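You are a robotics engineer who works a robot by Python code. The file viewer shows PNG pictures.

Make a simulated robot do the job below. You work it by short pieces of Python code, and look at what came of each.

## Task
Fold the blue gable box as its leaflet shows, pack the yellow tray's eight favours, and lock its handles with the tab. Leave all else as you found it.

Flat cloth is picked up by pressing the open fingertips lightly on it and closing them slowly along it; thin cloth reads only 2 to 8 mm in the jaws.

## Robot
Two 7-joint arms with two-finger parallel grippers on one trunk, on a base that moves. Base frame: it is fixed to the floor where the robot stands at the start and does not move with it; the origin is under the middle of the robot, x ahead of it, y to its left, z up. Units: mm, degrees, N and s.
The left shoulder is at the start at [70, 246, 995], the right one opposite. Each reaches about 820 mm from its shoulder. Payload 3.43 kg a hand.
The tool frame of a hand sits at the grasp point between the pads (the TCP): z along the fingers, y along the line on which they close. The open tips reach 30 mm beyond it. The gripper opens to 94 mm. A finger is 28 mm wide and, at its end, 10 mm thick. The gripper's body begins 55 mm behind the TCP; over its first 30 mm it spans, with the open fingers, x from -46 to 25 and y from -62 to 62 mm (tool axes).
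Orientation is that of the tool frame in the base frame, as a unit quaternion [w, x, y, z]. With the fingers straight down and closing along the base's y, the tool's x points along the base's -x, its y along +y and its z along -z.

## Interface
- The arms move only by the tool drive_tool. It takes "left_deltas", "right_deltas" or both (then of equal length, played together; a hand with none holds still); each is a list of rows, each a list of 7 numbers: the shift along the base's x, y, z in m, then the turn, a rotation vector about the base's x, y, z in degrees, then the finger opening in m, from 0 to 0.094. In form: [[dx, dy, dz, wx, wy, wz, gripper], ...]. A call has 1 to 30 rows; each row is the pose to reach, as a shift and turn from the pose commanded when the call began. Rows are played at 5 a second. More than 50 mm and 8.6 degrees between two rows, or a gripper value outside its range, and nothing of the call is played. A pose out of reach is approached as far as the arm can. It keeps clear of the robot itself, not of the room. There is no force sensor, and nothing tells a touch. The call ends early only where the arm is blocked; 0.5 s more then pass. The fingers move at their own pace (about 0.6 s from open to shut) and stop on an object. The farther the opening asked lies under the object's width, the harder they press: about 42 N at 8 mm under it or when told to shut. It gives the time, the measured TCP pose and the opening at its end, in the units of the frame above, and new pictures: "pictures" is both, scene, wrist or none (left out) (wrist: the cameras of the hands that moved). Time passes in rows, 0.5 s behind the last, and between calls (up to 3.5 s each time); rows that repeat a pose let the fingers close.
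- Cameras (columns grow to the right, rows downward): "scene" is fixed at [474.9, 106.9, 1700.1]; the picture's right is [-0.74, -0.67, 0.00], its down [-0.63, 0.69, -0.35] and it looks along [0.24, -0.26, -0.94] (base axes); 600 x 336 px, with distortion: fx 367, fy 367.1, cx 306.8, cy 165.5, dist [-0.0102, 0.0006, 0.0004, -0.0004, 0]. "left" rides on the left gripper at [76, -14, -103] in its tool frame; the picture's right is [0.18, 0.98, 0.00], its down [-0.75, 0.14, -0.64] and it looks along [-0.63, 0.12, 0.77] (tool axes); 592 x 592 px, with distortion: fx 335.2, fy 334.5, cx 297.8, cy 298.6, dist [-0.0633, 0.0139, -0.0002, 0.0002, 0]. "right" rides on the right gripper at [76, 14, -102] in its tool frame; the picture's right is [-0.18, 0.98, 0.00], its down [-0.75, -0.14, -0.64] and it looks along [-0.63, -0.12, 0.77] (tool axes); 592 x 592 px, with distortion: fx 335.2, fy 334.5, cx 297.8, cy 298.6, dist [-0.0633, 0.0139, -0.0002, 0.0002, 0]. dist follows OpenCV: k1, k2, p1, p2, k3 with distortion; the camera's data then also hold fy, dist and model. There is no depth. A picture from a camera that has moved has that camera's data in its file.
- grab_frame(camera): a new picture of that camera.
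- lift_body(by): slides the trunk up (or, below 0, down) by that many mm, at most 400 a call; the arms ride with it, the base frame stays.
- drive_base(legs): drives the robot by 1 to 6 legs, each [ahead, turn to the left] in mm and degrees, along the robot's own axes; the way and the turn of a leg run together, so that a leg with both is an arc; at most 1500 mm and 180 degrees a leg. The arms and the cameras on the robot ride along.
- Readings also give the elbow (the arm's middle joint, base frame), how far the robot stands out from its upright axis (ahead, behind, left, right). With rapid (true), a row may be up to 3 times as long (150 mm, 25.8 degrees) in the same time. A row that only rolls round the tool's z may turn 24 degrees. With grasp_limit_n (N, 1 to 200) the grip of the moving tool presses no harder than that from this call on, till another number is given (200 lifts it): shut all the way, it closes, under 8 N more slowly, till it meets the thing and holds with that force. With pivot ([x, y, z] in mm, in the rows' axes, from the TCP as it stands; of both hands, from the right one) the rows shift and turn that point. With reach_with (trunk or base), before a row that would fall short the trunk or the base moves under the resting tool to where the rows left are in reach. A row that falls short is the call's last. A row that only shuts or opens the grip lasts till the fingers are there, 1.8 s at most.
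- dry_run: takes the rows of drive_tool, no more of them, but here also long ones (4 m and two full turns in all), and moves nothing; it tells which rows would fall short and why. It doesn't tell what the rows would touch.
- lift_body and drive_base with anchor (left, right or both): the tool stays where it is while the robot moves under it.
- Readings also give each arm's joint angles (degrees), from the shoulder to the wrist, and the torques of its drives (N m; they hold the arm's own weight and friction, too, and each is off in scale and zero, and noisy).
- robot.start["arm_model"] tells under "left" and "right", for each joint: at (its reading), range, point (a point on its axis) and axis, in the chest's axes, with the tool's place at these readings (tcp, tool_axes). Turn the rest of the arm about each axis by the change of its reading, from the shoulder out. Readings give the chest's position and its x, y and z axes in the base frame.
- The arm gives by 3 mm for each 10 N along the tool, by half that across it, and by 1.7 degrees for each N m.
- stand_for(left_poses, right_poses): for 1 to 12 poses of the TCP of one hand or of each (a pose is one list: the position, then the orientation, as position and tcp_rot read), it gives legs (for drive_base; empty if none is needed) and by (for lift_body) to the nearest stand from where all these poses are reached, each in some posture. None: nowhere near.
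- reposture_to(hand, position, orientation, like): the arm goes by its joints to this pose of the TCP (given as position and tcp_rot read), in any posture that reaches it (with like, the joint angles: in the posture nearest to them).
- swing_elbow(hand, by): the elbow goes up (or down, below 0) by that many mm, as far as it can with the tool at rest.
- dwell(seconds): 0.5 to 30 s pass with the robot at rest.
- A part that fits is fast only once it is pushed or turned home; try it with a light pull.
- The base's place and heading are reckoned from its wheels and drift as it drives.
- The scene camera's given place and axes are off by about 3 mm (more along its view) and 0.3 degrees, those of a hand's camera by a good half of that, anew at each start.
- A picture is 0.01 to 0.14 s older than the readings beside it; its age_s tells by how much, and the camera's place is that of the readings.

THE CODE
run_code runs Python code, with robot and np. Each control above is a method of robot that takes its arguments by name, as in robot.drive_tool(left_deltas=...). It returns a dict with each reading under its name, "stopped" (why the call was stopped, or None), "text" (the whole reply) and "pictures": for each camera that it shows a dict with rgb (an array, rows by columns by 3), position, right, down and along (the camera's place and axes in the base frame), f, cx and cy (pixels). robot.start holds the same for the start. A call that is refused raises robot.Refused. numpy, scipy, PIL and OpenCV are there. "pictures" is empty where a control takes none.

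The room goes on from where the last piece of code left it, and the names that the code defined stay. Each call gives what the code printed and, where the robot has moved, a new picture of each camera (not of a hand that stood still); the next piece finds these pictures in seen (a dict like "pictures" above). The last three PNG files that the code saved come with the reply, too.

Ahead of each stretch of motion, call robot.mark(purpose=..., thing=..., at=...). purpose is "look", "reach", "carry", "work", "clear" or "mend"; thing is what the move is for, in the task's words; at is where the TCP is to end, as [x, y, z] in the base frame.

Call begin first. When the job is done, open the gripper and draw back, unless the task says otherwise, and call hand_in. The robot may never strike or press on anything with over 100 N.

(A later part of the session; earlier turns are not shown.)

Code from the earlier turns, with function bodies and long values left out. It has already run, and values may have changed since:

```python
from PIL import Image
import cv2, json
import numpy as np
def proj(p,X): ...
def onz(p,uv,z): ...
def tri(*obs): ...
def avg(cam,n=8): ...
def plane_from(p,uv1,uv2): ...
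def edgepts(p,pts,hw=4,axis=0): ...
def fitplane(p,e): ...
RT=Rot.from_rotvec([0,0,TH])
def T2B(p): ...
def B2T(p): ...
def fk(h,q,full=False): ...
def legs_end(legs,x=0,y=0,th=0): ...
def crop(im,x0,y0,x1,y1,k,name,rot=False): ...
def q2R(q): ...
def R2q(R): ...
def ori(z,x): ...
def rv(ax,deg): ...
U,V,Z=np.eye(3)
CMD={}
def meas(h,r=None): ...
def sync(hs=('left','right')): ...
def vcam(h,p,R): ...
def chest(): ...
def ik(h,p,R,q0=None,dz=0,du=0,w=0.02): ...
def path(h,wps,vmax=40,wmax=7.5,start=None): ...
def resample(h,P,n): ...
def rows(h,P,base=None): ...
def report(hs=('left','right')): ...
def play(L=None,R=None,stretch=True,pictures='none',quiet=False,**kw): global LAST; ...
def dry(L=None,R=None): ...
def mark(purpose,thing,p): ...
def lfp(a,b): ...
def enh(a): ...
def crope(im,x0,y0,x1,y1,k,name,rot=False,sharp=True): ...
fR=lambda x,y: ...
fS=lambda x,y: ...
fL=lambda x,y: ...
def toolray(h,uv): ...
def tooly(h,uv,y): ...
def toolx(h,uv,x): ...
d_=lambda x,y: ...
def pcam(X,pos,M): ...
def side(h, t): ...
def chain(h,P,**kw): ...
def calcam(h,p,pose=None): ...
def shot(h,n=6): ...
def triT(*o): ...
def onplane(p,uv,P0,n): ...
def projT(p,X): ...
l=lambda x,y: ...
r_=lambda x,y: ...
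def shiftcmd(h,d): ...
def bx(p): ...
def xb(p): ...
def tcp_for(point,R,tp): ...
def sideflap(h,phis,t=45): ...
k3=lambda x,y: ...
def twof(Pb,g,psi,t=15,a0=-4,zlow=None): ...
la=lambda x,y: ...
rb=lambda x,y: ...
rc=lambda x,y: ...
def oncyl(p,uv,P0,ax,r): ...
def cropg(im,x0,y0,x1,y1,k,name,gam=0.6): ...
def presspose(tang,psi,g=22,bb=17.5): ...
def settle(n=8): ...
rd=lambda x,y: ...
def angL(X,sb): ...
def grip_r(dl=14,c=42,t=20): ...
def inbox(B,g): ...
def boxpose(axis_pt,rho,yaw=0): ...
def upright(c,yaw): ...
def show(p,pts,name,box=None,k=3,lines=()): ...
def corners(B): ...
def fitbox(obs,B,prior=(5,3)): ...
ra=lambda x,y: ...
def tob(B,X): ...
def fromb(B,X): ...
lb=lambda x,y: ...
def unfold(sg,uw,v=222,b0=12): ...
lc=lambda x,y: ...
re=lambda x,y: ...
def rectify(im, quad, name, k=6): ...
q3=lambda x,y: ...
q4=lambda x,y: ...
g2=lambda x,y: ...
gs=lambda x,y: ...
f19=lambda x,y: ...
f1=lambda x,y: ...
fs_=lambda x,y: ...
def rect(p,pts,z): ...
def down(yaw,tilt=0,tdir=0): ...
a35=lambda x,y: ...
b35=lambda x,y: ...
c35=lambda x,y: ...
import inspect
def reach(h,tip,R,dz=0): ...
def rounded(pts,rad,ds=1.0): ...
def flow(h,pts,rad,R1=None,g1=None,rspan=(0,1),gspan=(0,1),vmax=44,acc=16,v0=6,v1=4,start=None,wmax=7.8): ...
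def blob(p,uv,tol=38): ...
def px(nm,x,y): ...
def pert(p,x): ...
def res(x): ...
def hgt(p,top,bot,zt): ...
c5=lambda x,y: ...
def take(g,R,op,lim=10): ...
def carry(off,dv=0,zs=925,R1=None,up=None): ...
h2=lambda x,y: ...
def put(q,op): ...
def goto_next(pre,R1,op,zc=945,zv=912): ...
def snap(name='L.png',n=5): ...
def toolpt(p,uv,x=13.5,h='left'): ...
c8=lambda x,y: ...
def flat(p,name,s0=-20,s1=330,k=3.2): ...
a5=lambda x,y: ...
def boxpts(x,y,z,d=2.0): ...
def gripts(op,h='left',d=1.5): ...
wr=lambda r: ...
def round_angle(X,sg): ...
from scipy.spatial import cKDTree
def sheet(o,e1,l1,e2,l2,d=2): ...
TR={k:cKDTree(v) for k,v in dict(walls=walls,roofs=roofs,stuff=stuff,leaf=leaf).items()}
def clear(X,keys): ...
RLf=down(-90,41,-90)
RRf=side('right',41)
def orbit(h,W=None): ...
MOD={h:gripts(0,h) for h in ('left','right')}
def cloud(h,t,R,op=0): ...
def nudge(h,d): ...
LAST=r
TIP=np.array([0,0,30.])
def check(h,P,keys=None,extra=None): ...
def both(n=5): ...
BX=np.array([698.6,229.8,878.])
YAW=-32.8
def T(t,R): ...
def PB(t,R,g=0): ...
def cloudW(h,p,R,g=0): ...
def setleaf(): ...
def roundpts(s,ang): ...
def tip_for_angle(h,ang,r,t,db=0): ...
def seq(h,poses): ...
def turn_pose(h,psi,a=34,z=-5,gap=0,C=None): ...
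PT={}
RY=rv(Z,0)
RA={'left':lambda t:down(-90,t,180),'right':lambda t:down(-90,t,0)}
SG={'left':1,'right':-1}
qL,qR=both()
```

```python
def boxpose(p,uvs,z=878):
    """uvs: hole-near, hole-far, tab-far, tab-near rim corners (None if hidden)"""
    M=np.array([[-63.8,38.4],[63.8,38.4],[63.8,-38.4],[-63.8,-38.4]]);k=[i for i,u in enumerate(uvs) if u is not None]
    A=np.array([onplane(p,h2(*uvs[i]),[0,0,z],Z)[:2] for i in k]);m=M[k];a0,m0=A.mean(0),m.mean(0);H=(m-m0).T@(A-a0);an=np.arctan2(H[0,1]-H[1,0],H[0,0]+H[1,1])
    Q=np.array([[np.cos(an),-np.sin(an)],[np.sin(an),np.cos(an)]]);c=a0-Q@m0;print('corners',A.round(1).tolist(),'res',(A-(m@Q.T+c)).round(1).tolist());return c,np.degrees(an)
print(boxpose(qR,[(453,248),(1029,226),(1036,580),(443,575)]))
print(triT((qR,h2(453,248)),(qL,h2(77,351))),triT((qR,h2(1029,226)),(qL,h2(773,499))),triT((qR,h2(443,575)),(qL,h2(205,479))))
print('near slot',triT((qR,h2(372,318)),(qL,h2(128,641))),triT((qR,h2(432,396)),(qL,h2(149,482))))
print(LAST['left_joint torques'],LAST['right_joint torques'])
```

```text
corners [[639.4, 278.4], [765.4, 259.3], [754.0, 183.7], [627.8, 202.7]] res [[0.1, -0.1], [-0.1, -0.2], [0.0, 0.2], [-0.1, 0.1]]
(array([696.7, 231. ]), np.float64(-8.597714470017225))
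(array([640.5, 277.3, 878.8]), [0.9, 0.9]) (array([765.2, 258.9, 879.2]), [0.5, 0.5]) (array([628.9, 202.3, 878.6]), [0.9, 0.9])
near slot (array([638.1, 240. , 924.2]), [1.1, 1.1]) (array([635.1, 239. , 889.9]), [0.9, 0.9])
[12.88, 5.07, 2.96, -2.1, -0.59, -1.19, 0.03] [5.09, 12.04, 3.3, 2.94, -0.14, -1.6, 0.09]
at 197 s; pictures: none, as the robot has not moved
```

```python
BX=np.array([696.9,230.8,878.]);YAW=-8.6;RY=rv(Z,YAW);setleaf()
RS={'left':RLf,'right':RRf};SG={'left':1,'right':-1}
def tip_ang(h,ang,r,bc):
    R=RS[h];F=R.apply(MOD[h][0]-TIP);s=SG[h];an=np.radians(ang);n=np.array([-s*np.cos(an),0,-np.sin(an)]);e=np.array([-s*np.sin(an),0,np.cos(an)])
    Ft=F[(MOD[h][0][:,2]>20)];an2=np.radians(max(ang,8));n2=np.array([-s*np.cos(an2),0,-np.sin(an2)]);d=Ft@n2;c=Ft[d>d.max()-.05].mean(0);c[1]=0
    return np.array([s*63.8,bc-s*10.5,0])+e*r-c
plan=[(-10,38),(6,38),(24,38),(42,37),(60,35),(77,33),(93,32),(108,32),(121,32),(132,33),(140,33)]
for bc in (6,-6):
    print('bc',bc)
    for ang,r in plan:
        o={}
        for h in SG:
            tp=tip_ang(h,ang,r,bc);X,Y=cloudW(h,*PB(tp,RS[h]));o[h]=np.vstack([X,Y]);print(h[0],tp.round(),np.round(round_angle(X,SG[h])),list(clear(o[h],['walls','roofs','stuff']).values()),end=' | ')
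        print('hands',cKDTree(o['left']).query(o['right'])[0].min().round())
bc=6
def toflap(h):
    s=SG[h];R=RY*RS[h];p=CMD[h][0];t0=tip_ang(h,-16,38,bc)
    return flow(h,[p+[0,-s*3,14],T([s*38,s*52,42],RS[h]),T([s*88,s*52,46],RS[h]),T(t0+[s*4,s*14,4],RS[h]),T(t0,RS[h])],[(5,8),(22,22),(20,16),(8,8)],R,0,rspan=(.2,.7),vmax=26)
PA={h:toflap(h) for h in SG}
TR['round']=cKDTree(np.vstack([roundpts(1,5),roundpts(-1,5)]))
for h in SG: print(h,[min(clear(np.vstack(cloudW(h,*x)),TR).values()) for x in PA[h]])
PP={h:[PB(tip_ang(h,a,r,bc),RS[h]) for a,r in plan] for h in SG}
dry(L=PA['left']+PP['left'],R=PA['right']+PP['right'])
```

```text
bc 6
l [80. -4. 44.] [-7. 56.  1.] [36.5, 49.7, 88.0] | r [-80.  16.  44.] [-7. 56. -1.] [36.5, 49.6, 84.9] | hands 77.0
l [70. -4. 44.] [ 6. 38.  8.] [35.4, 49.1, 81.1] | r [-70.  16.  44.] [ 6. 38.  4.] [35.4, 48.7, 78.6] | hands 64.0
l [58. -4. 41.] [24. 38.  8.] [32.4, 46.9, 71.7] | r [-58.  16.  41.] [24. 38.  4.] [32.4, 46.4, 69.5] | hands 52.0
l [48. -4. 35.] [42. 37.  7.] [27.5, 42.6, 61.2] | r [-48.  16.  35.] [42. 37.  5.] [27.5, 41.6, 59.2] | hands 42.0
l [42. -4. 26.] [60. 35.  6.] [22.0, 36.6, 49.9] | r [-42.  16.  26.] [60. 35.  6.] [22.0, 34.7, 48.1] | hands 39.0
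l [38. -4. 16.] [77. 33.  6.] [18.4, 30.3, 39.9] | r [-38.  16.  16.] [77. 33.  6.] [18.4, 27.5, 38.0] | hands 39.0
l [26. -4.  7.] [93. 31.  6.] [23.7, 24.4, 26.3] | r [-26.  16.   7.] [93. 31.  6.] [19.9, 20.7, 25.2] | hands 24.0
l [25. -4. -1.] [108.  32.   6.] [18.1, 18.7, 18.2] | r [-25.  16.  -1.] [108.  32.   6.] [14.0, 14.6, 16.7] | hands 23.0
l [28. -4. -8.] [121.  32.   6.] [13.6, 14.3, 14.0] | r [-28.  16.  -8.] [121.  32.   6.] [11.9, 12.0, 11.5] | hands 28.0
l [ 30.  -4. -14.] [132.  33.   6.] [9.6, 10.2, 12.4] | r [-30.  16. -14.] [132.  33.   6.] [11.9, 12.7, 8.8] | hands 32.0
l [ 33.  -4. -18.] [140.  33.   7.] [7.3, 8.0, 14.4] | r [-33.  16. -18.] [140.  33.   5.] [11.9, 14.4, 10.4] | hands 38.0
bc -6
l [ 80. -16.  44.] [-7. 56.  1.] [36.5, 49.6, 88.0] | r [-80.   4.  44.] [-7. 56. -1.] [36.5, 49.7, 84.9] | hands 77.0
l [ 70. -16.  44.] [ 6. 38. -4.] [35.4, 48.7, 81.1] | r [-70.   4.  44.] [ 6. 38. -8.] [35.4, 49.1, 78.6] | hands 64.0
l [ 58. -16.  41.] [24. 38. -4.] [32.4, 46.4, 71.7] | r [-58.   4.  41.] [24. 38. -8.] [32.4, 46.9, 69.5] | hands 52.0
l [ 48. -16.  35.] [42. 37. -5.] [27.5, 41.6, 61.2] | r [-48.   4.  35.] [42. 37. -7.] [27.5, 42.6, 59.2] | hands 42.0
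l [ 42. -16.  26.] [60. 35. -6.] [22.0, 34.7, 49.9] | r [-42.   4.  26.] [60. 35. -6.] [22.0, 36.6, 48.1] | hands 39.0
l [ 38. -16.  16.] [77. 33. -6.] [18.4, 27.5, 39.9] | r [-38.   4.  16.] [77. 33. -6.] [18.4, 30.3, 38.0] | hands 39.0
l [ 26. -16.   7.] [93. 31. -6.] [19.9, 20.7, 26.3] | r [-26.   4.   7.] [93. 31. -6.] [23.7, 24.4, 25.2] | hands 24.0
l [ 25. -16.  -1.] [108.  32.  -6.] [14.0, 14.6, 18.2] | r [-25.   4.  -1.] [108.  32.  -6.] [18.1, 18.7, 16.7] | hands 23.0
l [ 28. -16.  -8.] [121.  32.  -6.] [11.9, 12.0, 14.0] | r [-28.   4.  -8.] [121.  32.  -6.] [13.6, 14.3, 11.5] | hands 28.0
l [ 30. -16. -14.] [132.  33.  -6.] [11.9, 12.7, 12.4] | r [-30.   4. -14.] [132.  33.  -6.] [9.6, 10.2, 8.8] | hands 32.0
l [ 33. -16. -18.] [140.  33.  -5.] [11.9, 14.4, 14.4] | r [-33.   4. -18.] [140.  33.  -7.] [7.3, 8.0, 10.4] | hands 38.0
left [4.9, 9.4, 13.1, 17.7, 20.6, 23.1, 18.7, 16.2, 13.1]
right [3.4, 7.9, 13.6, 16.9, 19.0, 22.9, 20.3, 17.9, 15.0, 11.4]
left 20 every row is in reach
right 21 right hand would fall short: row 6, 7, 8, 9, 10 (row 6: joint 4, 7 at its end (1 is at the shoulder); short by 6.0 mm and 1.0 degrees; another posture of the arm reaches the last pose; with reach_with the robot looks for a place from which the rows are in reach)
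at 197 s; pictures: scene
```

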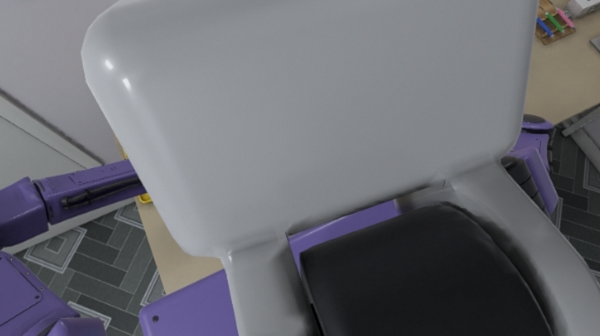

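```python
RS={'left':RLf,'right':rv(Z,8.6)*RRf}
plan=[(-8,38),(8,38),(25,38),(42,37),(59,36),(74,34),(88,31),(102,31),(115,32),(127,32),(135,33),(140,33)]
PA={h:toflap(h) for h in SG}
for h in SG: print(h,[min(clear(np.vstack(cloudW(h,*x)),TR).values()) for x in PA[h]])
TP={h:np.array([tip_ang(h,a,r,bc) for a,r in plan]) for h in SG}
for h in SG:   # smooth the hop of the contact from one finger's edge to the other's
    t=TP[h].copy();t[1:-1]=0.25*TP[h][:-2]+0.5*TP[h][1:-1]+0.25*TP[h][2:];TP[h]=t
PP={h:[PB(t,RS[h]) for t in TP[h]] for h in SG}
for i in range(len(plan)):
    o={}
    for h in SG:
        X,Y=cloudW(h,*PP[h][i]);o[h]=np.vstack([X,Y]);print(h[0],TP[h][i].round(),np.round(round_angle(X,SG[h]) or 0),list(clear(o[h],['walls','roofs','stuff']).values()),end=' | ')
    print('hands',cKDTree(o['left']).query(o['right'])[0].min().round())
dry(L=PA['left']+PP['left'],R=PA['right']+PP['right'])
```

```text
left [4.9, 9.4, 13.1, 17.7, 20.6, 23.1, 18.7, 16.2, 13.1]
right [3.4, 8.0, 15.0, 17.4, 18.6, 23.1, 20.1, 17.3, 11.7, 9.0]
l [79. -4. 44.] [-5. 56. -1.] [36.3, 49.6, 87.2] | r [-81.  16.  41.] [  1.  53. -10.] [33.7, 46.8, 82.1] | hands 68.0
l [68. -4. 43.] [ 8. 37.  8.] [34.5, 48.4, 79.5] | r [-70.  16.  41.] [ 8. 36.  5.] [32.3, 45.6, 75.6] | hands 54.0
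l [58. -4. 40.] [25. 37.  8.] [31.4, 46.2, 70.8] | r [-60.  16.  39.] [25. 36.  6.] [30.6, 44.4, 68.1] | hands 45.0
l [49. -4. 34.] [42. 36.  7.] [26.8, 42.2, 61.0] | r [-51.  16.  34.] [42. 36.  7.] [26.8, 40.6, 59.0] | hands 34.0
l [42. -4. 27.] [58. 36.  6.] [22.5, 37.1, 50.9] | r [-44.  16.  27.] [58. 36.  7.] [22.6, 34.7, 49.1] | hands 32.0
l [39. -4. 18.] [73. 34.  6.] [18.6, 31.6, 42.1] | r [-41.  16.  18.] [73. 34.  7.] [18.9, 28.4, 40.1] | hands 32.0
l [36. -4. 10.] [88. 35.  6.] [18.6, 26.3, 33.3] | r [-37.  16.  10.] [88. 35.  7.] [19.1, 22.3, 31.2] | hands 32.0
l [30. -4.  2.] [103.  28.   6.] [20.6, 21.3, 23.7] | r [-31.  16.   2.] [103.  28.   5.] [15.8, 16.6, 21.8] | hands 31.0
l [27. -4. -5.] [115.  31.   6.] [15.9, 16.6, 16.4] | r [-29.  16.  -5.] [115.  31.   5.] [11.8, 12.2, 14.4] | hands 26.0
l [ 29.  -4. -11.] [126.  32.   6.] [11.9, 12.6, 13.3] | r [-31.  16. -11.] [126.  32.   4.] [11.1, 11.1, 10.4] | hands 30.0
l [ 31.  -4. -15.] [134.  32.   7.] [9.1, 9.8, 13.2] | r [-33.  16. -15.] [134.  33.   4.] [11.1, 12.2, 9.7] | hands 32.0
l [ 33.  -4. -18.] [140.  33.   7.] [7.3, 8.0, 14.4] | r [-35.  16. -18.] [140.  33.   4.] [11.1, 13.4, 10.8] | hands 32.0
left 21 every row is in reach
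right 22 every row is in reach
at 197 s; pictures: scene
```

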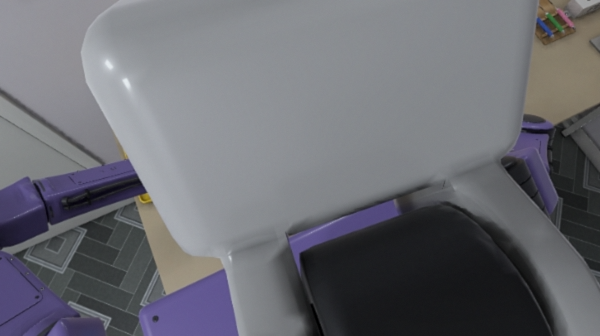

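```python
mark('reach','round end flaps',PA['left'][-1][0])
play(L=PA['left'],R=PA['right'])
qL,qR=both()
```

```text
t 199.1 chest z 1254.9
left at [782.9 234.2 943.4] err [ 0.5  0.9 -0.3] rot err [-0.2 -0.1 -0.2] w 0.2 q [86.3, 31.6, 67.0, 98.7, -51.9, -39.2, -43.5]
right at [613.5 241.4 941.1] err [-0.4  1.   0.4] rot err [0.1 0.1 0.1] w 0.1 q [3.3, 42.1, 134.3, 136.8, -105.5, -80.1, 172.5]
at 199 s; pictures: scene, right, left, L.png, R.png
```

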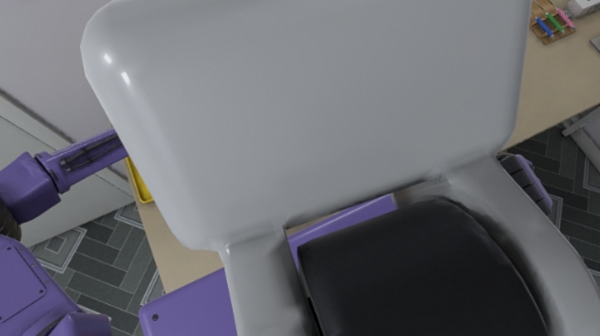

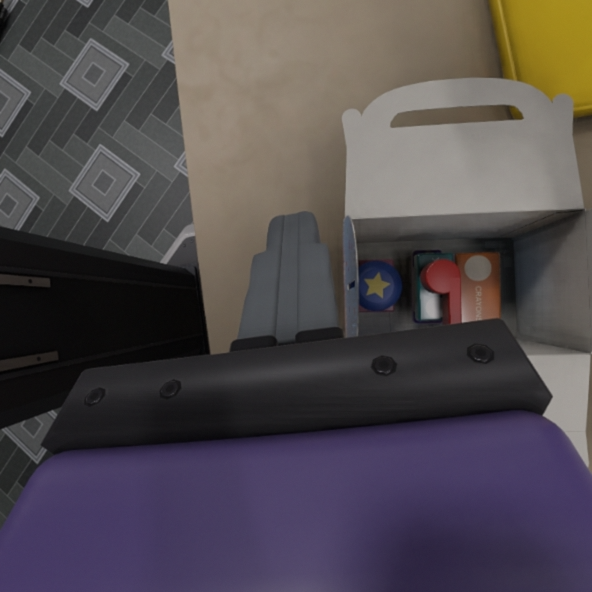

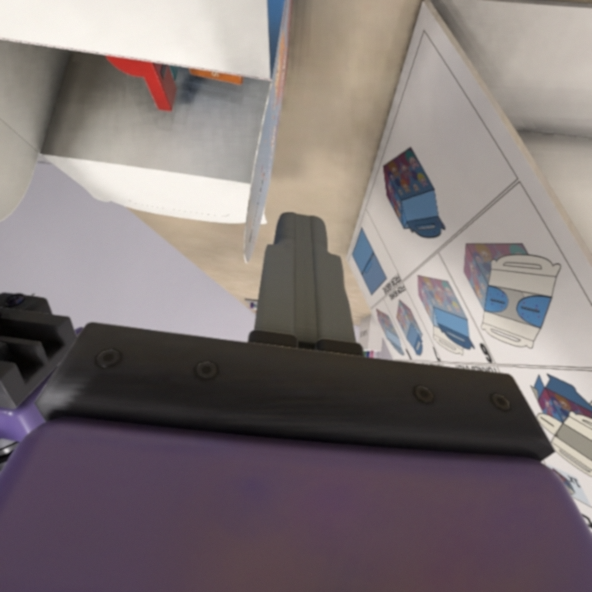

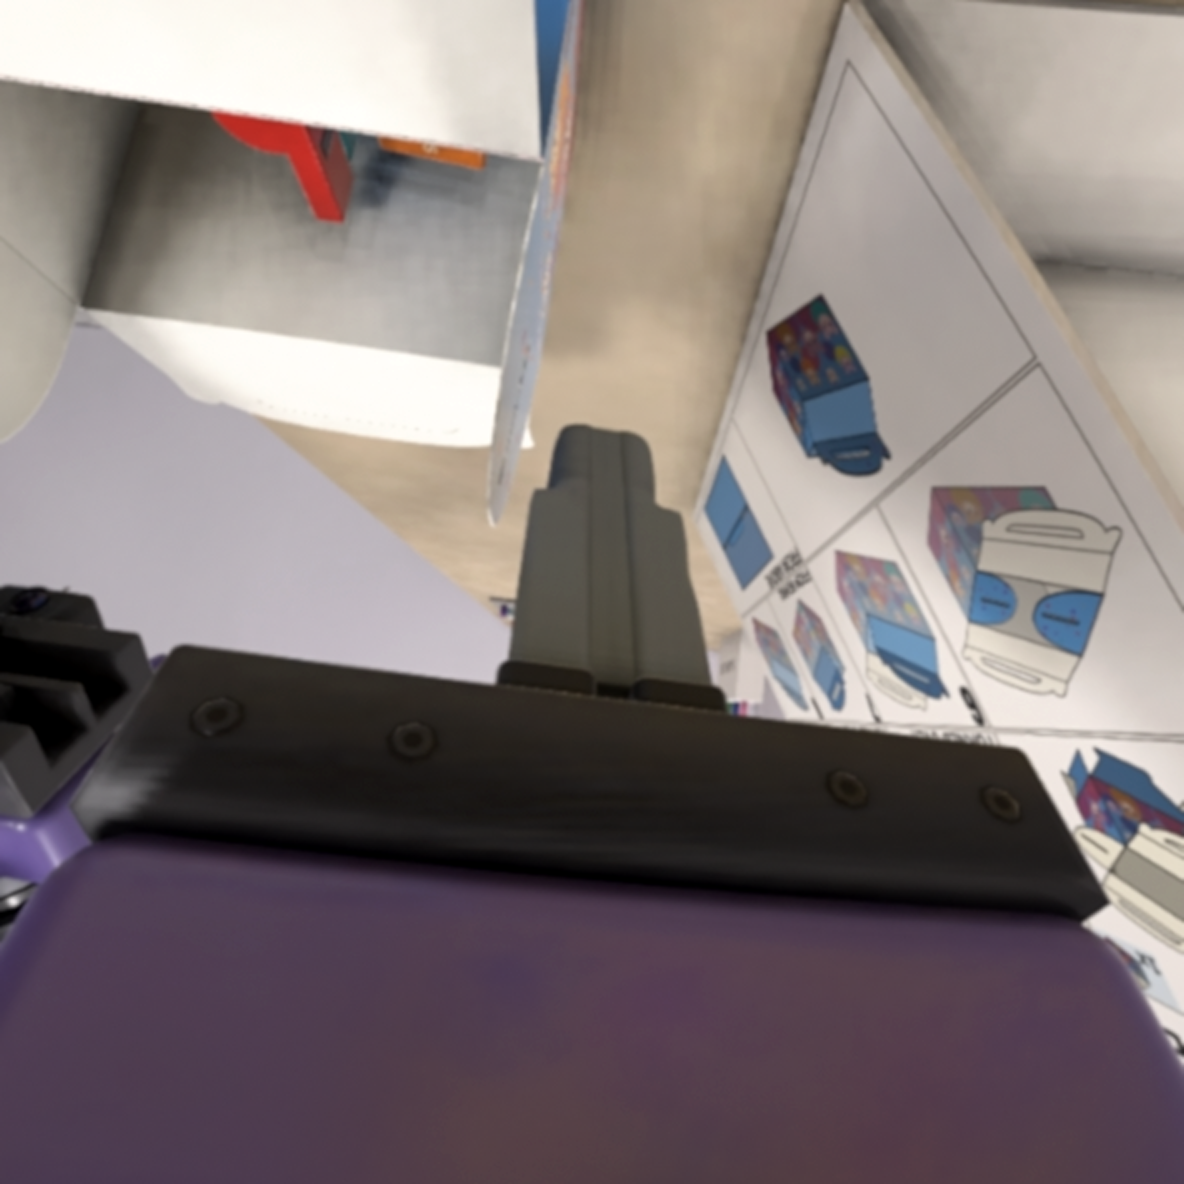

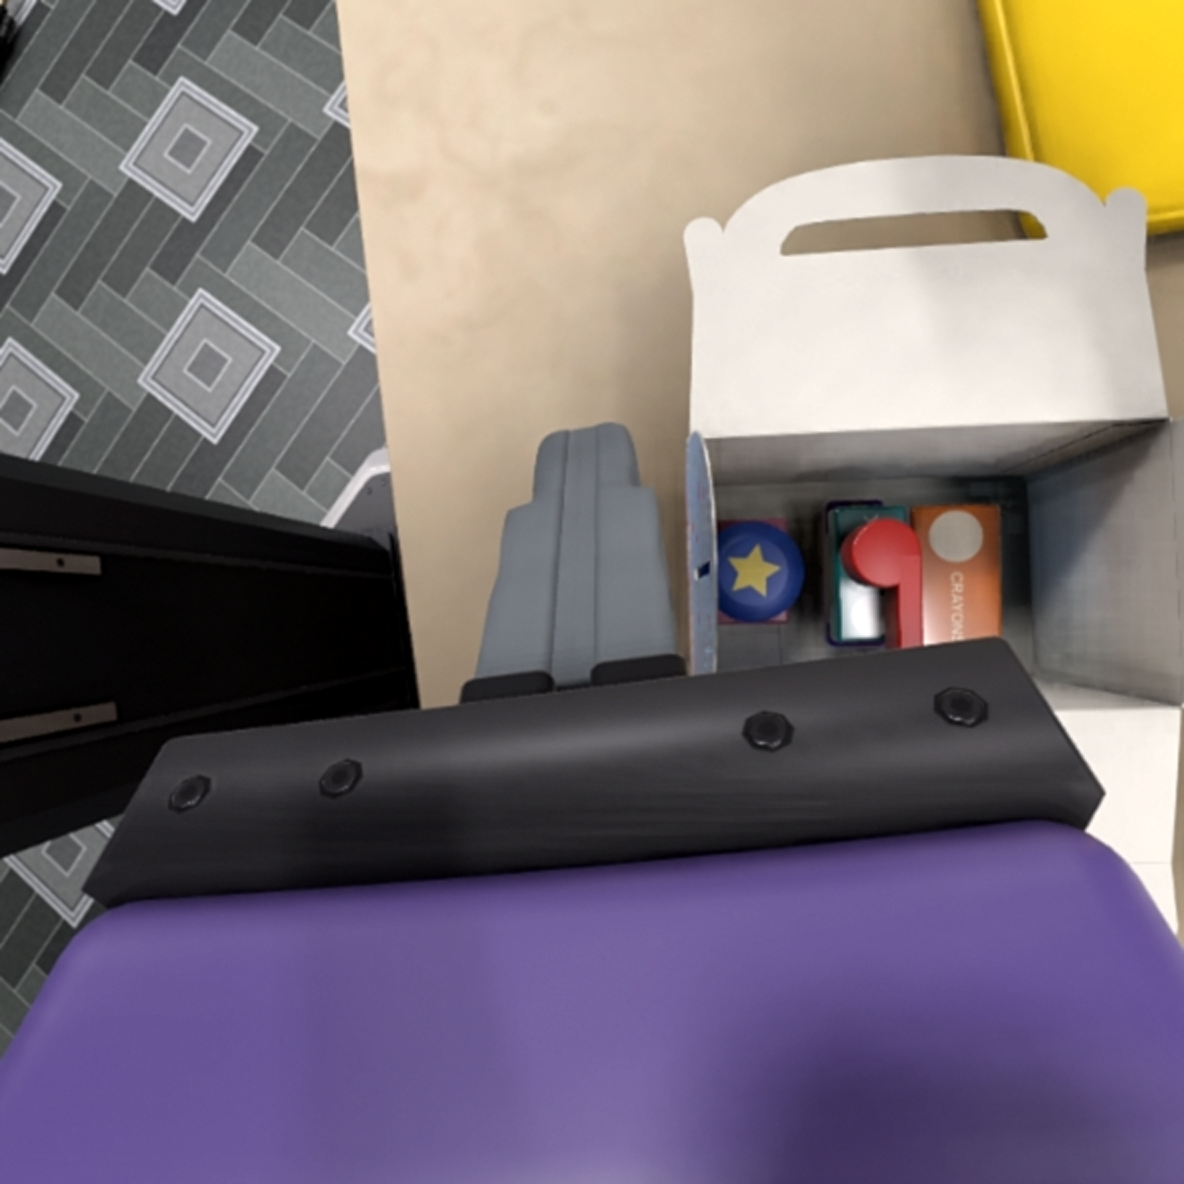

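```python
c,an=boxpose(qR,[(692,440),(1169,418),(1181,706),None]);print(c,an)
print(boxpose(qL,[None,(541,161),None,(79,307)]))
if np.linalg.norm(c-BX[:2])<3 and abs(an-YAW)<2:
    mark('work','round end flaps',PP['left'][6][0])
    play(L=PP['left'][:7],R=PP['right'][:7])
    qL,qR=both()
```

```text
corners [[638.3, 277.1], [765.2, 263.9], [757.2, 187.2]] res [[0.0, -0.0], [-0.0, 0.2], [-0.0, -0.2]]
[697.8 232.2] -5.998038307361638
corners [[766.3, 258.1], [630.1, 196.4]] res [[0.3, 0.1], [-0.3, -0.1]]
(array([698.2, 227.2]), np.float64(-6.688038284161378))
at 199 s; pictures: none, as the robot has not moved
```

```python
BX=np.array([697.9,231.4,878.]);YAW=-6.2;RY=rv(Z,YAW);setleaf()
RS={'left':RLf,'right':rv(Z,6.2)*RRf}
TP={h:np.array([tip_ang(h,a,r,bc) for a,r in plan]) for h in SG}
for h in SG:
    t=TP[h].copy();t[1:-1]=0.25*TP[h][:-2]+0.5*TP[h][1:-1]+0.25*TP[h][2:];TP[h]=t
PP={h:[PB(t,RS[h]) for t in TP[h]] for h in SG}
dry(L=PP['left'],R=PP['right'])
mark('work','round end flaps',PP['left'][6][0])
play(L=PP['left'][:7],R=PP['right'][:7])
qL,qR=both()
```

```text
left 12 every row is in reach
right 12 every row is in reach
t 200.9 chest z 1256.1
left at [735.  244.  910.4] err [-0.   1.4 -0.3] rot err [-0.2  0.1 -0.4] w 0.2 q [87.6, 33.1, 58.3, 107.3, -64.4, -26.4, -37.2]
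right at [662.6 231.1 910.1] err [-0.5 -1.  -0.6] rot err [0.1 0.1 0.1] w 0.1 q [15.5, 45.1, 126.9, 125.8, -100.2, -69.8, 165.0]
at 201 s; pictures: scene, right, left, L.png, R.png
```

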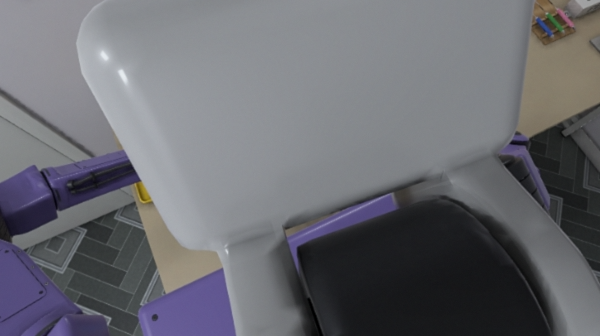

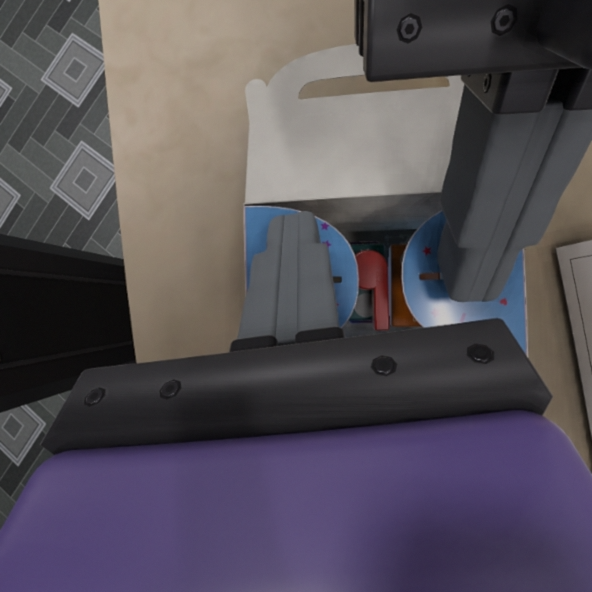

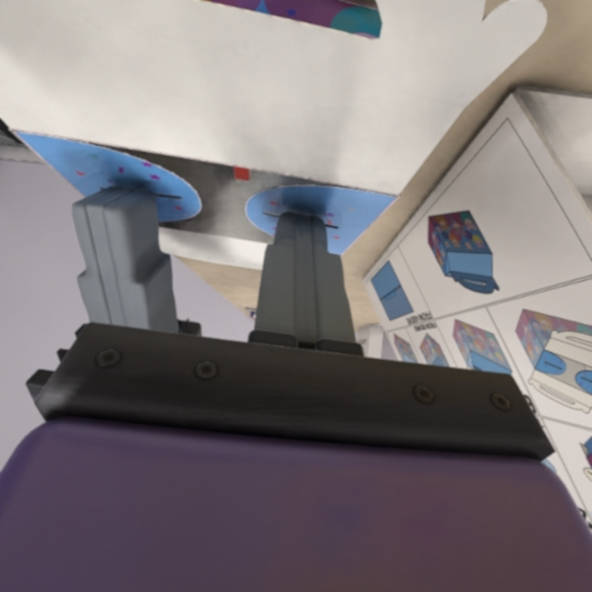

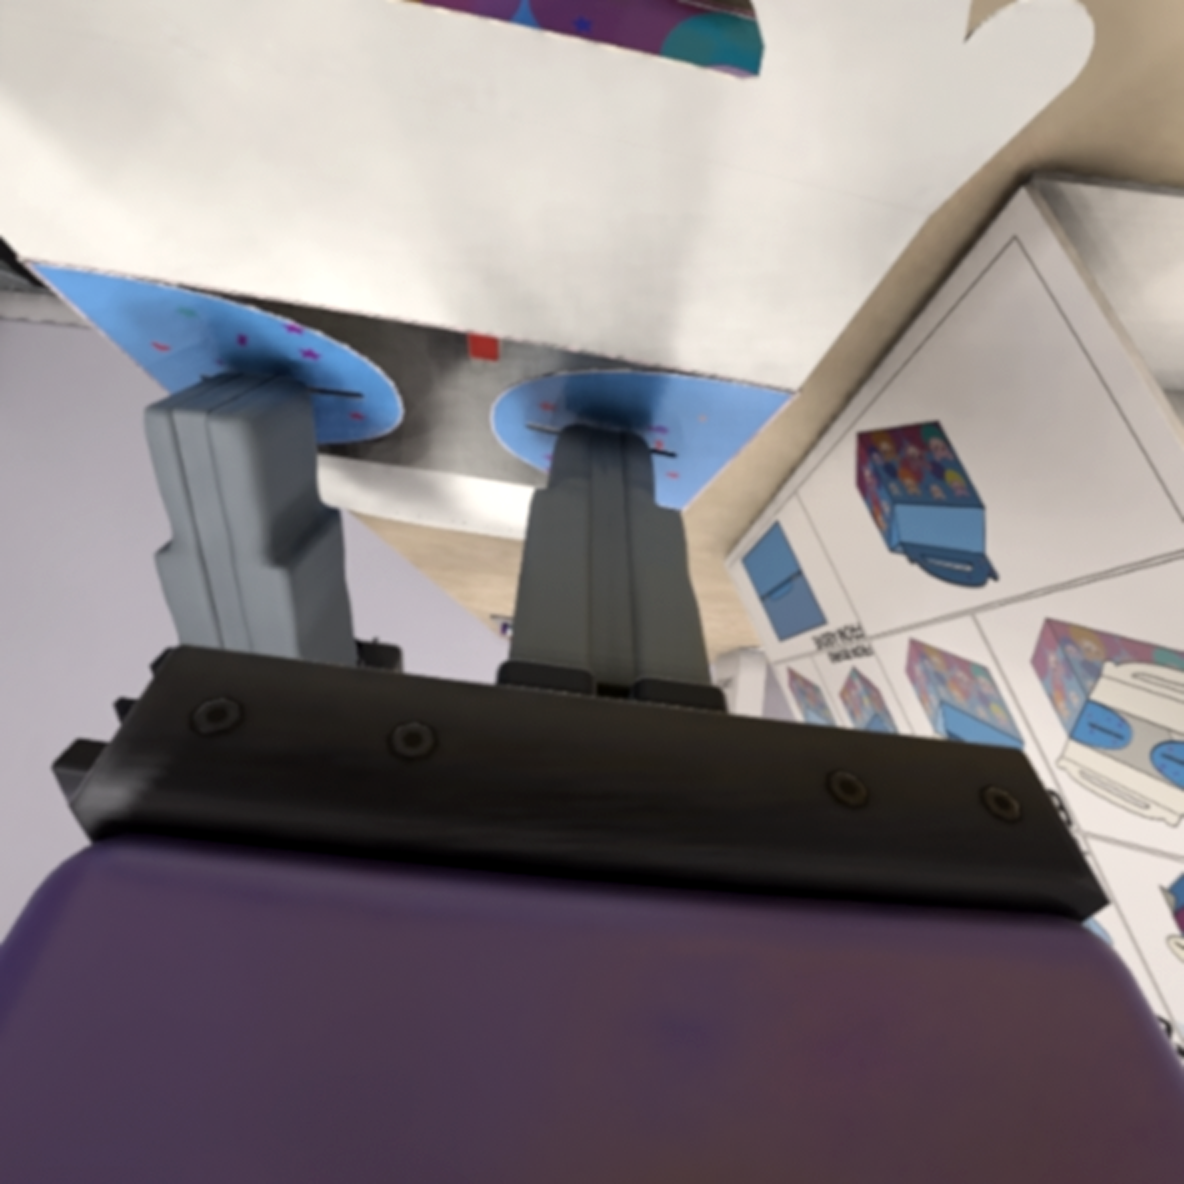

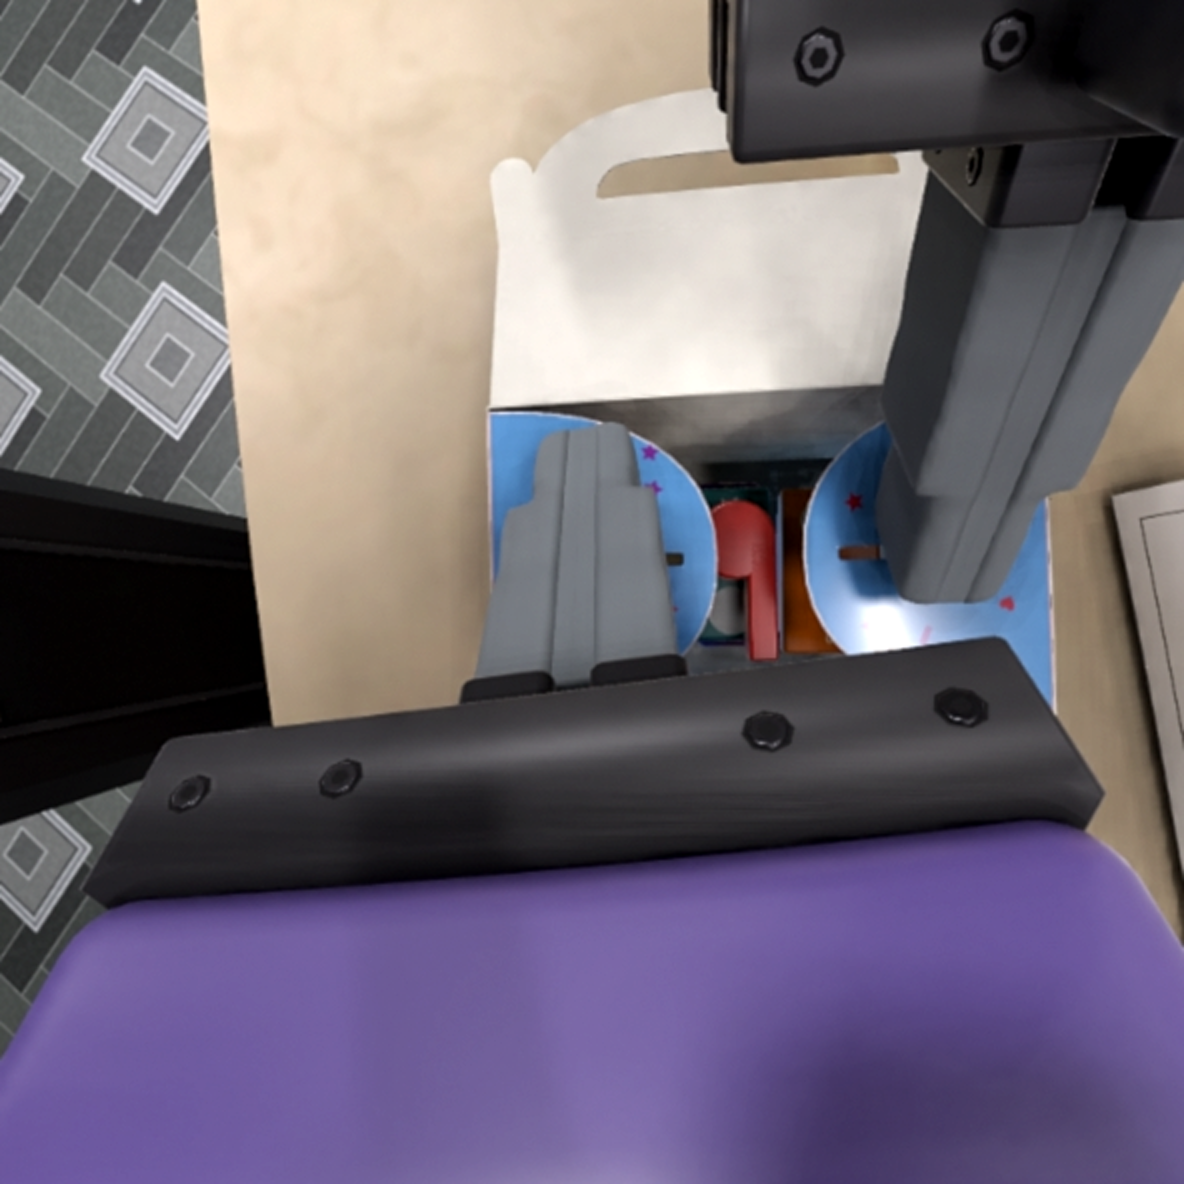

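```python
print(boxpose(qL,[(23,261),(802,393),None,None]),onplane(qR,h2(490,408),[0,0,878],Z),BX+RY.apply([-63.8,38.4,0]))
mark('work','round end flaps',PP['left'][10][0])
P={}
for h,s in SG.items():
    e=TP[h][10];P[h]=PP[h][7:11]+[PP[h][10]]+[PB(e+d,RS[h]) for d in ([-s*2,0,7],[-s*2,0,18],[0,0,30],[s*2,s*4,42])]
play(L=P['left'],R=P['right'])
qL,qR=both()
```

```text
corners [[638.1, 273.1], [767.7, 258.5]] res [[-1.4, 0.2], [1.4, -0.2]]
(array([698.6, 227.6]), np.float64(-6.445943636743146)) [638.7 275.1 878. ] [638.6 276.5 878. ]
t 203.3 chest z 1256.8
left at [735.1 247.  927.5] err [ 2.   0.1 -0. ] rot err [-0.2  0.1 -0.4] w 0.2 q [90.6, 34.5, 57.9, 109.9, -63.4, -27.2, -36.1]
right at [664.1 227.1 927.5] err [-0.7 -0.7 -0.1] rot err [0. 0. 0.] w 0.1 q [17.5, 46.8, 127.3, 128.0, -97.9, -71.0, 167.1]
at 204 s; pictures: scene, right, left, L.png, R.png
```

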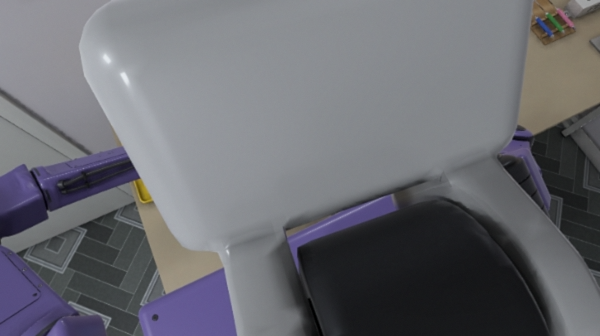

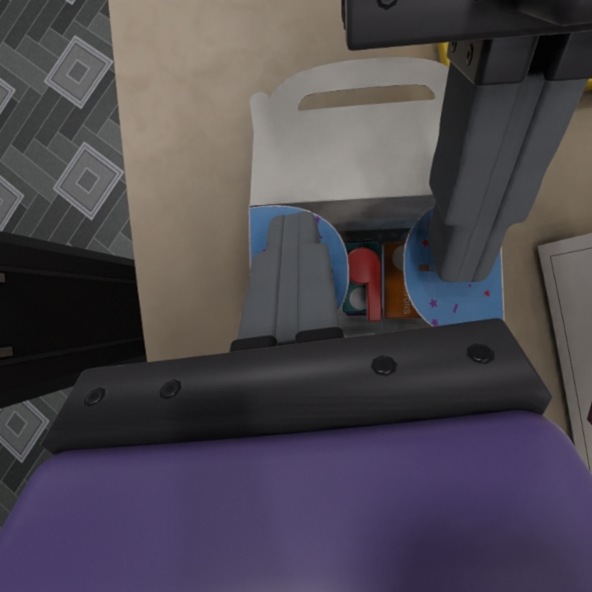

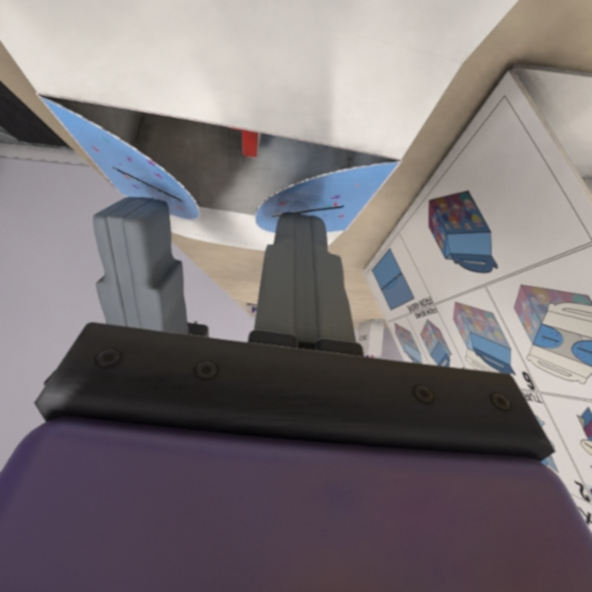

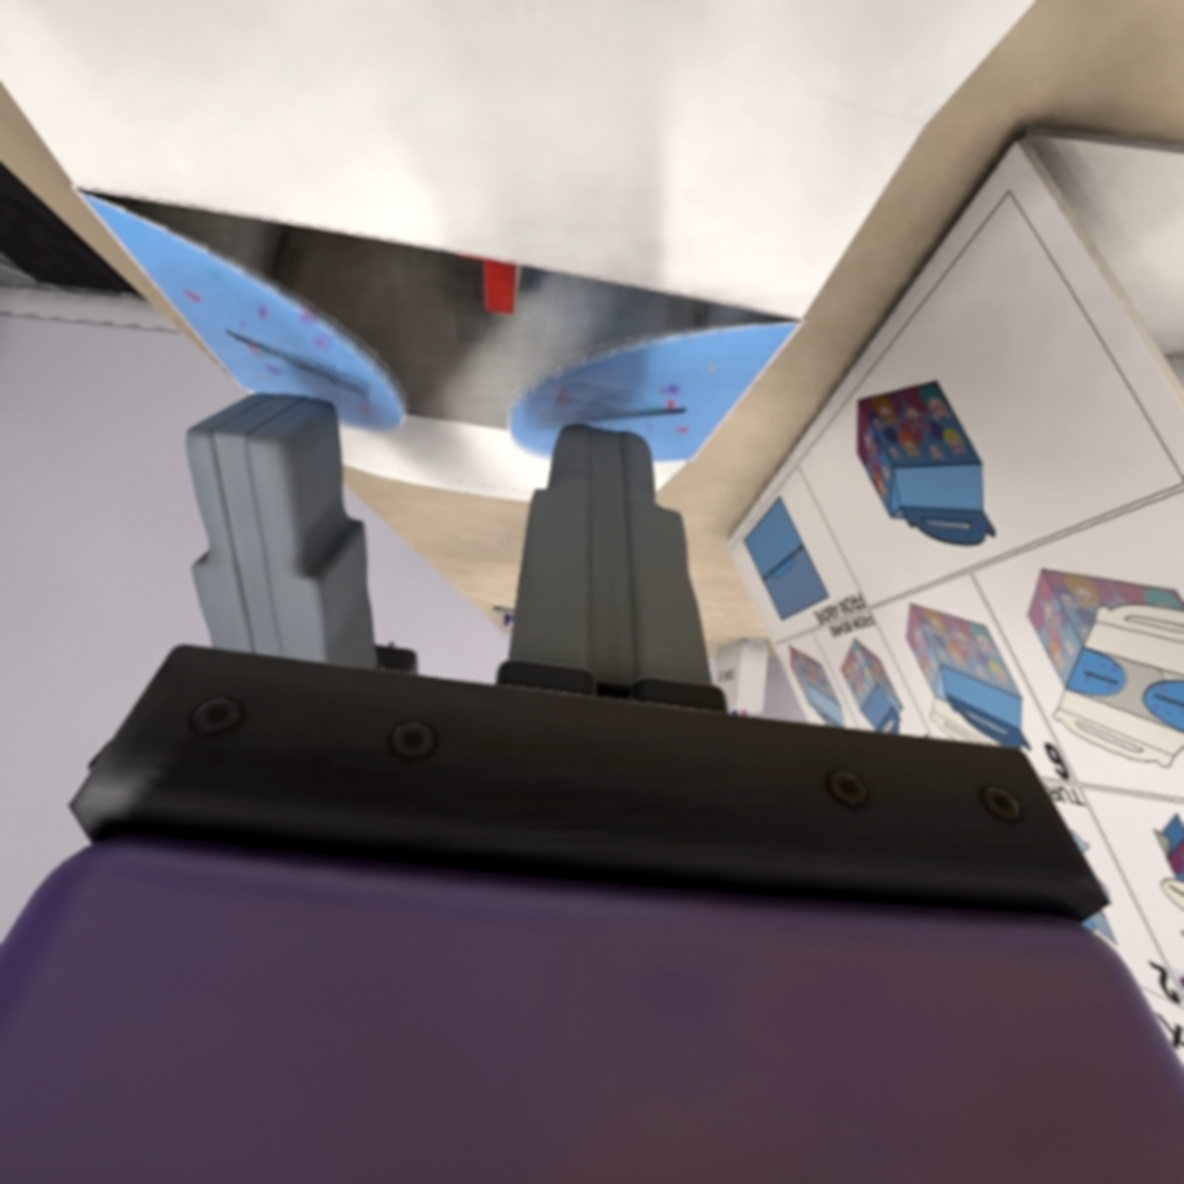

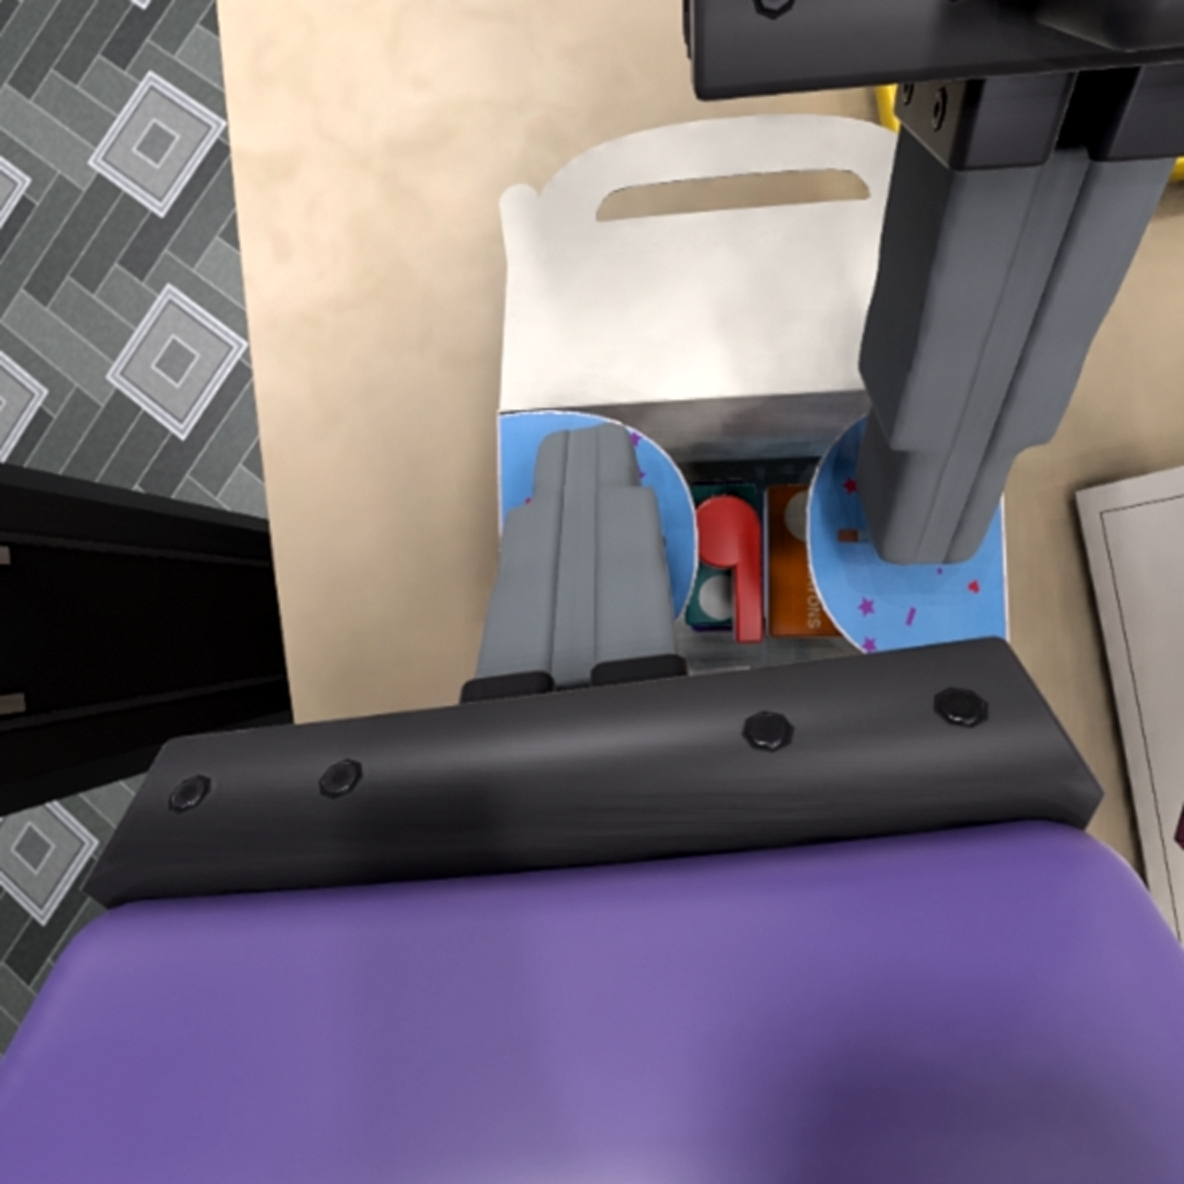

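```python
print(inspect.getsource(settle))
qL=shot('left',6);qR=shot('right',6)
def tobox(X): return RY.inv().apply(np.array(X)-BX)
def frombox(X): return BX+RY.apply(np.array(X,float))
def draw(p,curves,name,box,k):
    x0,y0,x1,y1=box;a=cv2.resize(enh(p['rgb'][y0:y1,x0:x1]),None,fx=k,fy=k,interpolation=cv2.INTER_CUBIC)
    for C,col in curves:
        uv=(proj(p,RT.apply(frombox(C)))+.5-[x0,y0])*k
        for u in uv: cv2.circle(a,(int(round(u[0])),int(round(u[1]))),2,col,-1)
    Image.fromarray(a).save(name)
def slotline(s,ang): return np.array([[s*(63.8-r*np.sin(np.radians(ang))),0,r*np.cos(np.radians(ang))] for r in np.arange(12,47,3.4)])
rimc=np.array([[a*63.8,b*38.4,0] for a in (1,-1) for b in (1,-1)])
draw(qL,[(rimc,(255,0,0))]+[(slotline(s,a),c) for s in (1,-1) for a,c in ((50,(255,0,0)),(60,(0,160,0)),(70,(0,0,0)),(80,(255,0,255)),(90,(255,128,0)))],'a.png',(20,70,420,260),3)
print(robot.grab_frame(camera='left')['time_s'])
```

```text
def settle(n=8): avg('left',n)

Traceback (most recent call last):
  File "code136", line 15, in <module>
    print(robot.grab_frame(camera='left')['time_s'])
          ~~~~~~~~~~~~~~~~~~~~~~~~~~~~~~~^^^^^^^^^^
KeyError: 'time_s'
at 204 s; pictures: a.png
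```

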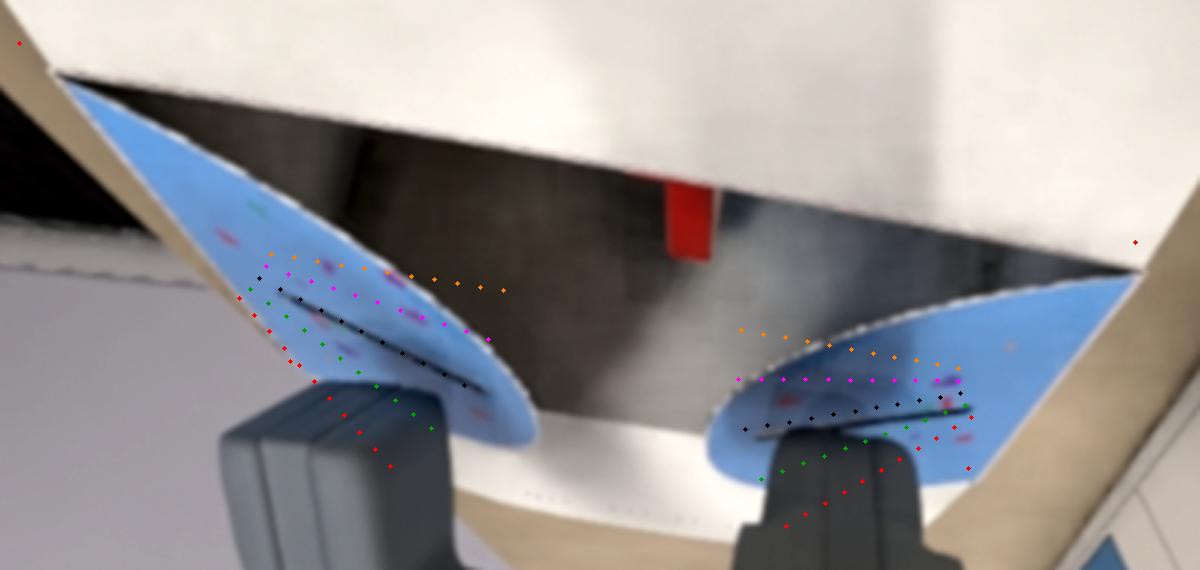

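```python
plan2=[(72,33),(90,31),(108,31),(124,31),(137,31),(146,31)]
P={};E={}
for h,s in SG.items():
    t=np.array([tip_ang(h,a,r,bc) for a,r in plan2]);t[1]=.5*t[1]+.25*(t[0]+t[2]);t[0,0]=s*35;E[h]=t[-1]
    P[h]=[PB(x,RS[h]) for x in t]
    X,Y=cloudW(h,*P[h][-1]);print(h,t.round().tolist(),np.round(round_angle(X,s)),clear(np.vstack([X,Y]),['walls','roofs','stuff']))
mark('work','round end flaps',P['left'][-1][0])
for h,s in SG.items():
    e=E[h];P[h]+=[P[h][-1]]*10+[PB(e+d,RS[h]) for d in ([-s*3,0,7],[-s*4,0,18],[-s*3,0,31],[-s*2,s*4,44])]
play(L=P['left'],R=P['right'])
settle(6)
qL,qR=both()
draw(qL,[(rimc+[0,0,2],(255,0,0))]+[(slotline(s,a)+[0,0,2],c) for s in (1,-1) for a,c in ((60,(0,160,0)),(70,(0,0,0)),(80,(255,0,255)),(90,(255,128,0)),(100,(255,0,0)))],'a.png',(20,70,420,260),3)
```

```text
left [[35.0, -4.0, 19.0], [33.0, -4.0, 9.0], [26.0, -4.0, -1.0], [29.0, -4.0, -9.0], [34.0, -4.0, -15.0], [37.0, -4.0, -18.0]] [146.  31.   7.] {'walls': 7.0, 'roofs': 7.7, 'stuff': 18.2}
right [[-35.0, 16.0, 19.0], [-34.0, 16.0, 9.0], [-27.0, 16.0, -1.0], [-31.0, 16.0, -9.0], [-35.0, 16.0, -15.0], [-38.0, 16.0, -18.0]] [146.  31.   4.] {'walls': 11.3, 'roofs': 14.0, 'stuff': 14.2}
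t 208.7 chest z 1256.9
left at [735.3 246.9 926.4] err [0.5 0.2 0. ] rot err [-0.2  0.1 -0.4] w 0.2 q [90.2, 34.4, 58.2, 109.6, -63.5, -27.4, -36.0]
right at [662.9 228.6 926.2] err [-0.2  0.6 -0.2] rot err [0. 0. 0.] w 0.1 q [17.5, 46.8, 126.9, 128.2, -98.5, -70.8, 167.5]
at 210 s; pictures: scene, L.png, R.png, a.png
```

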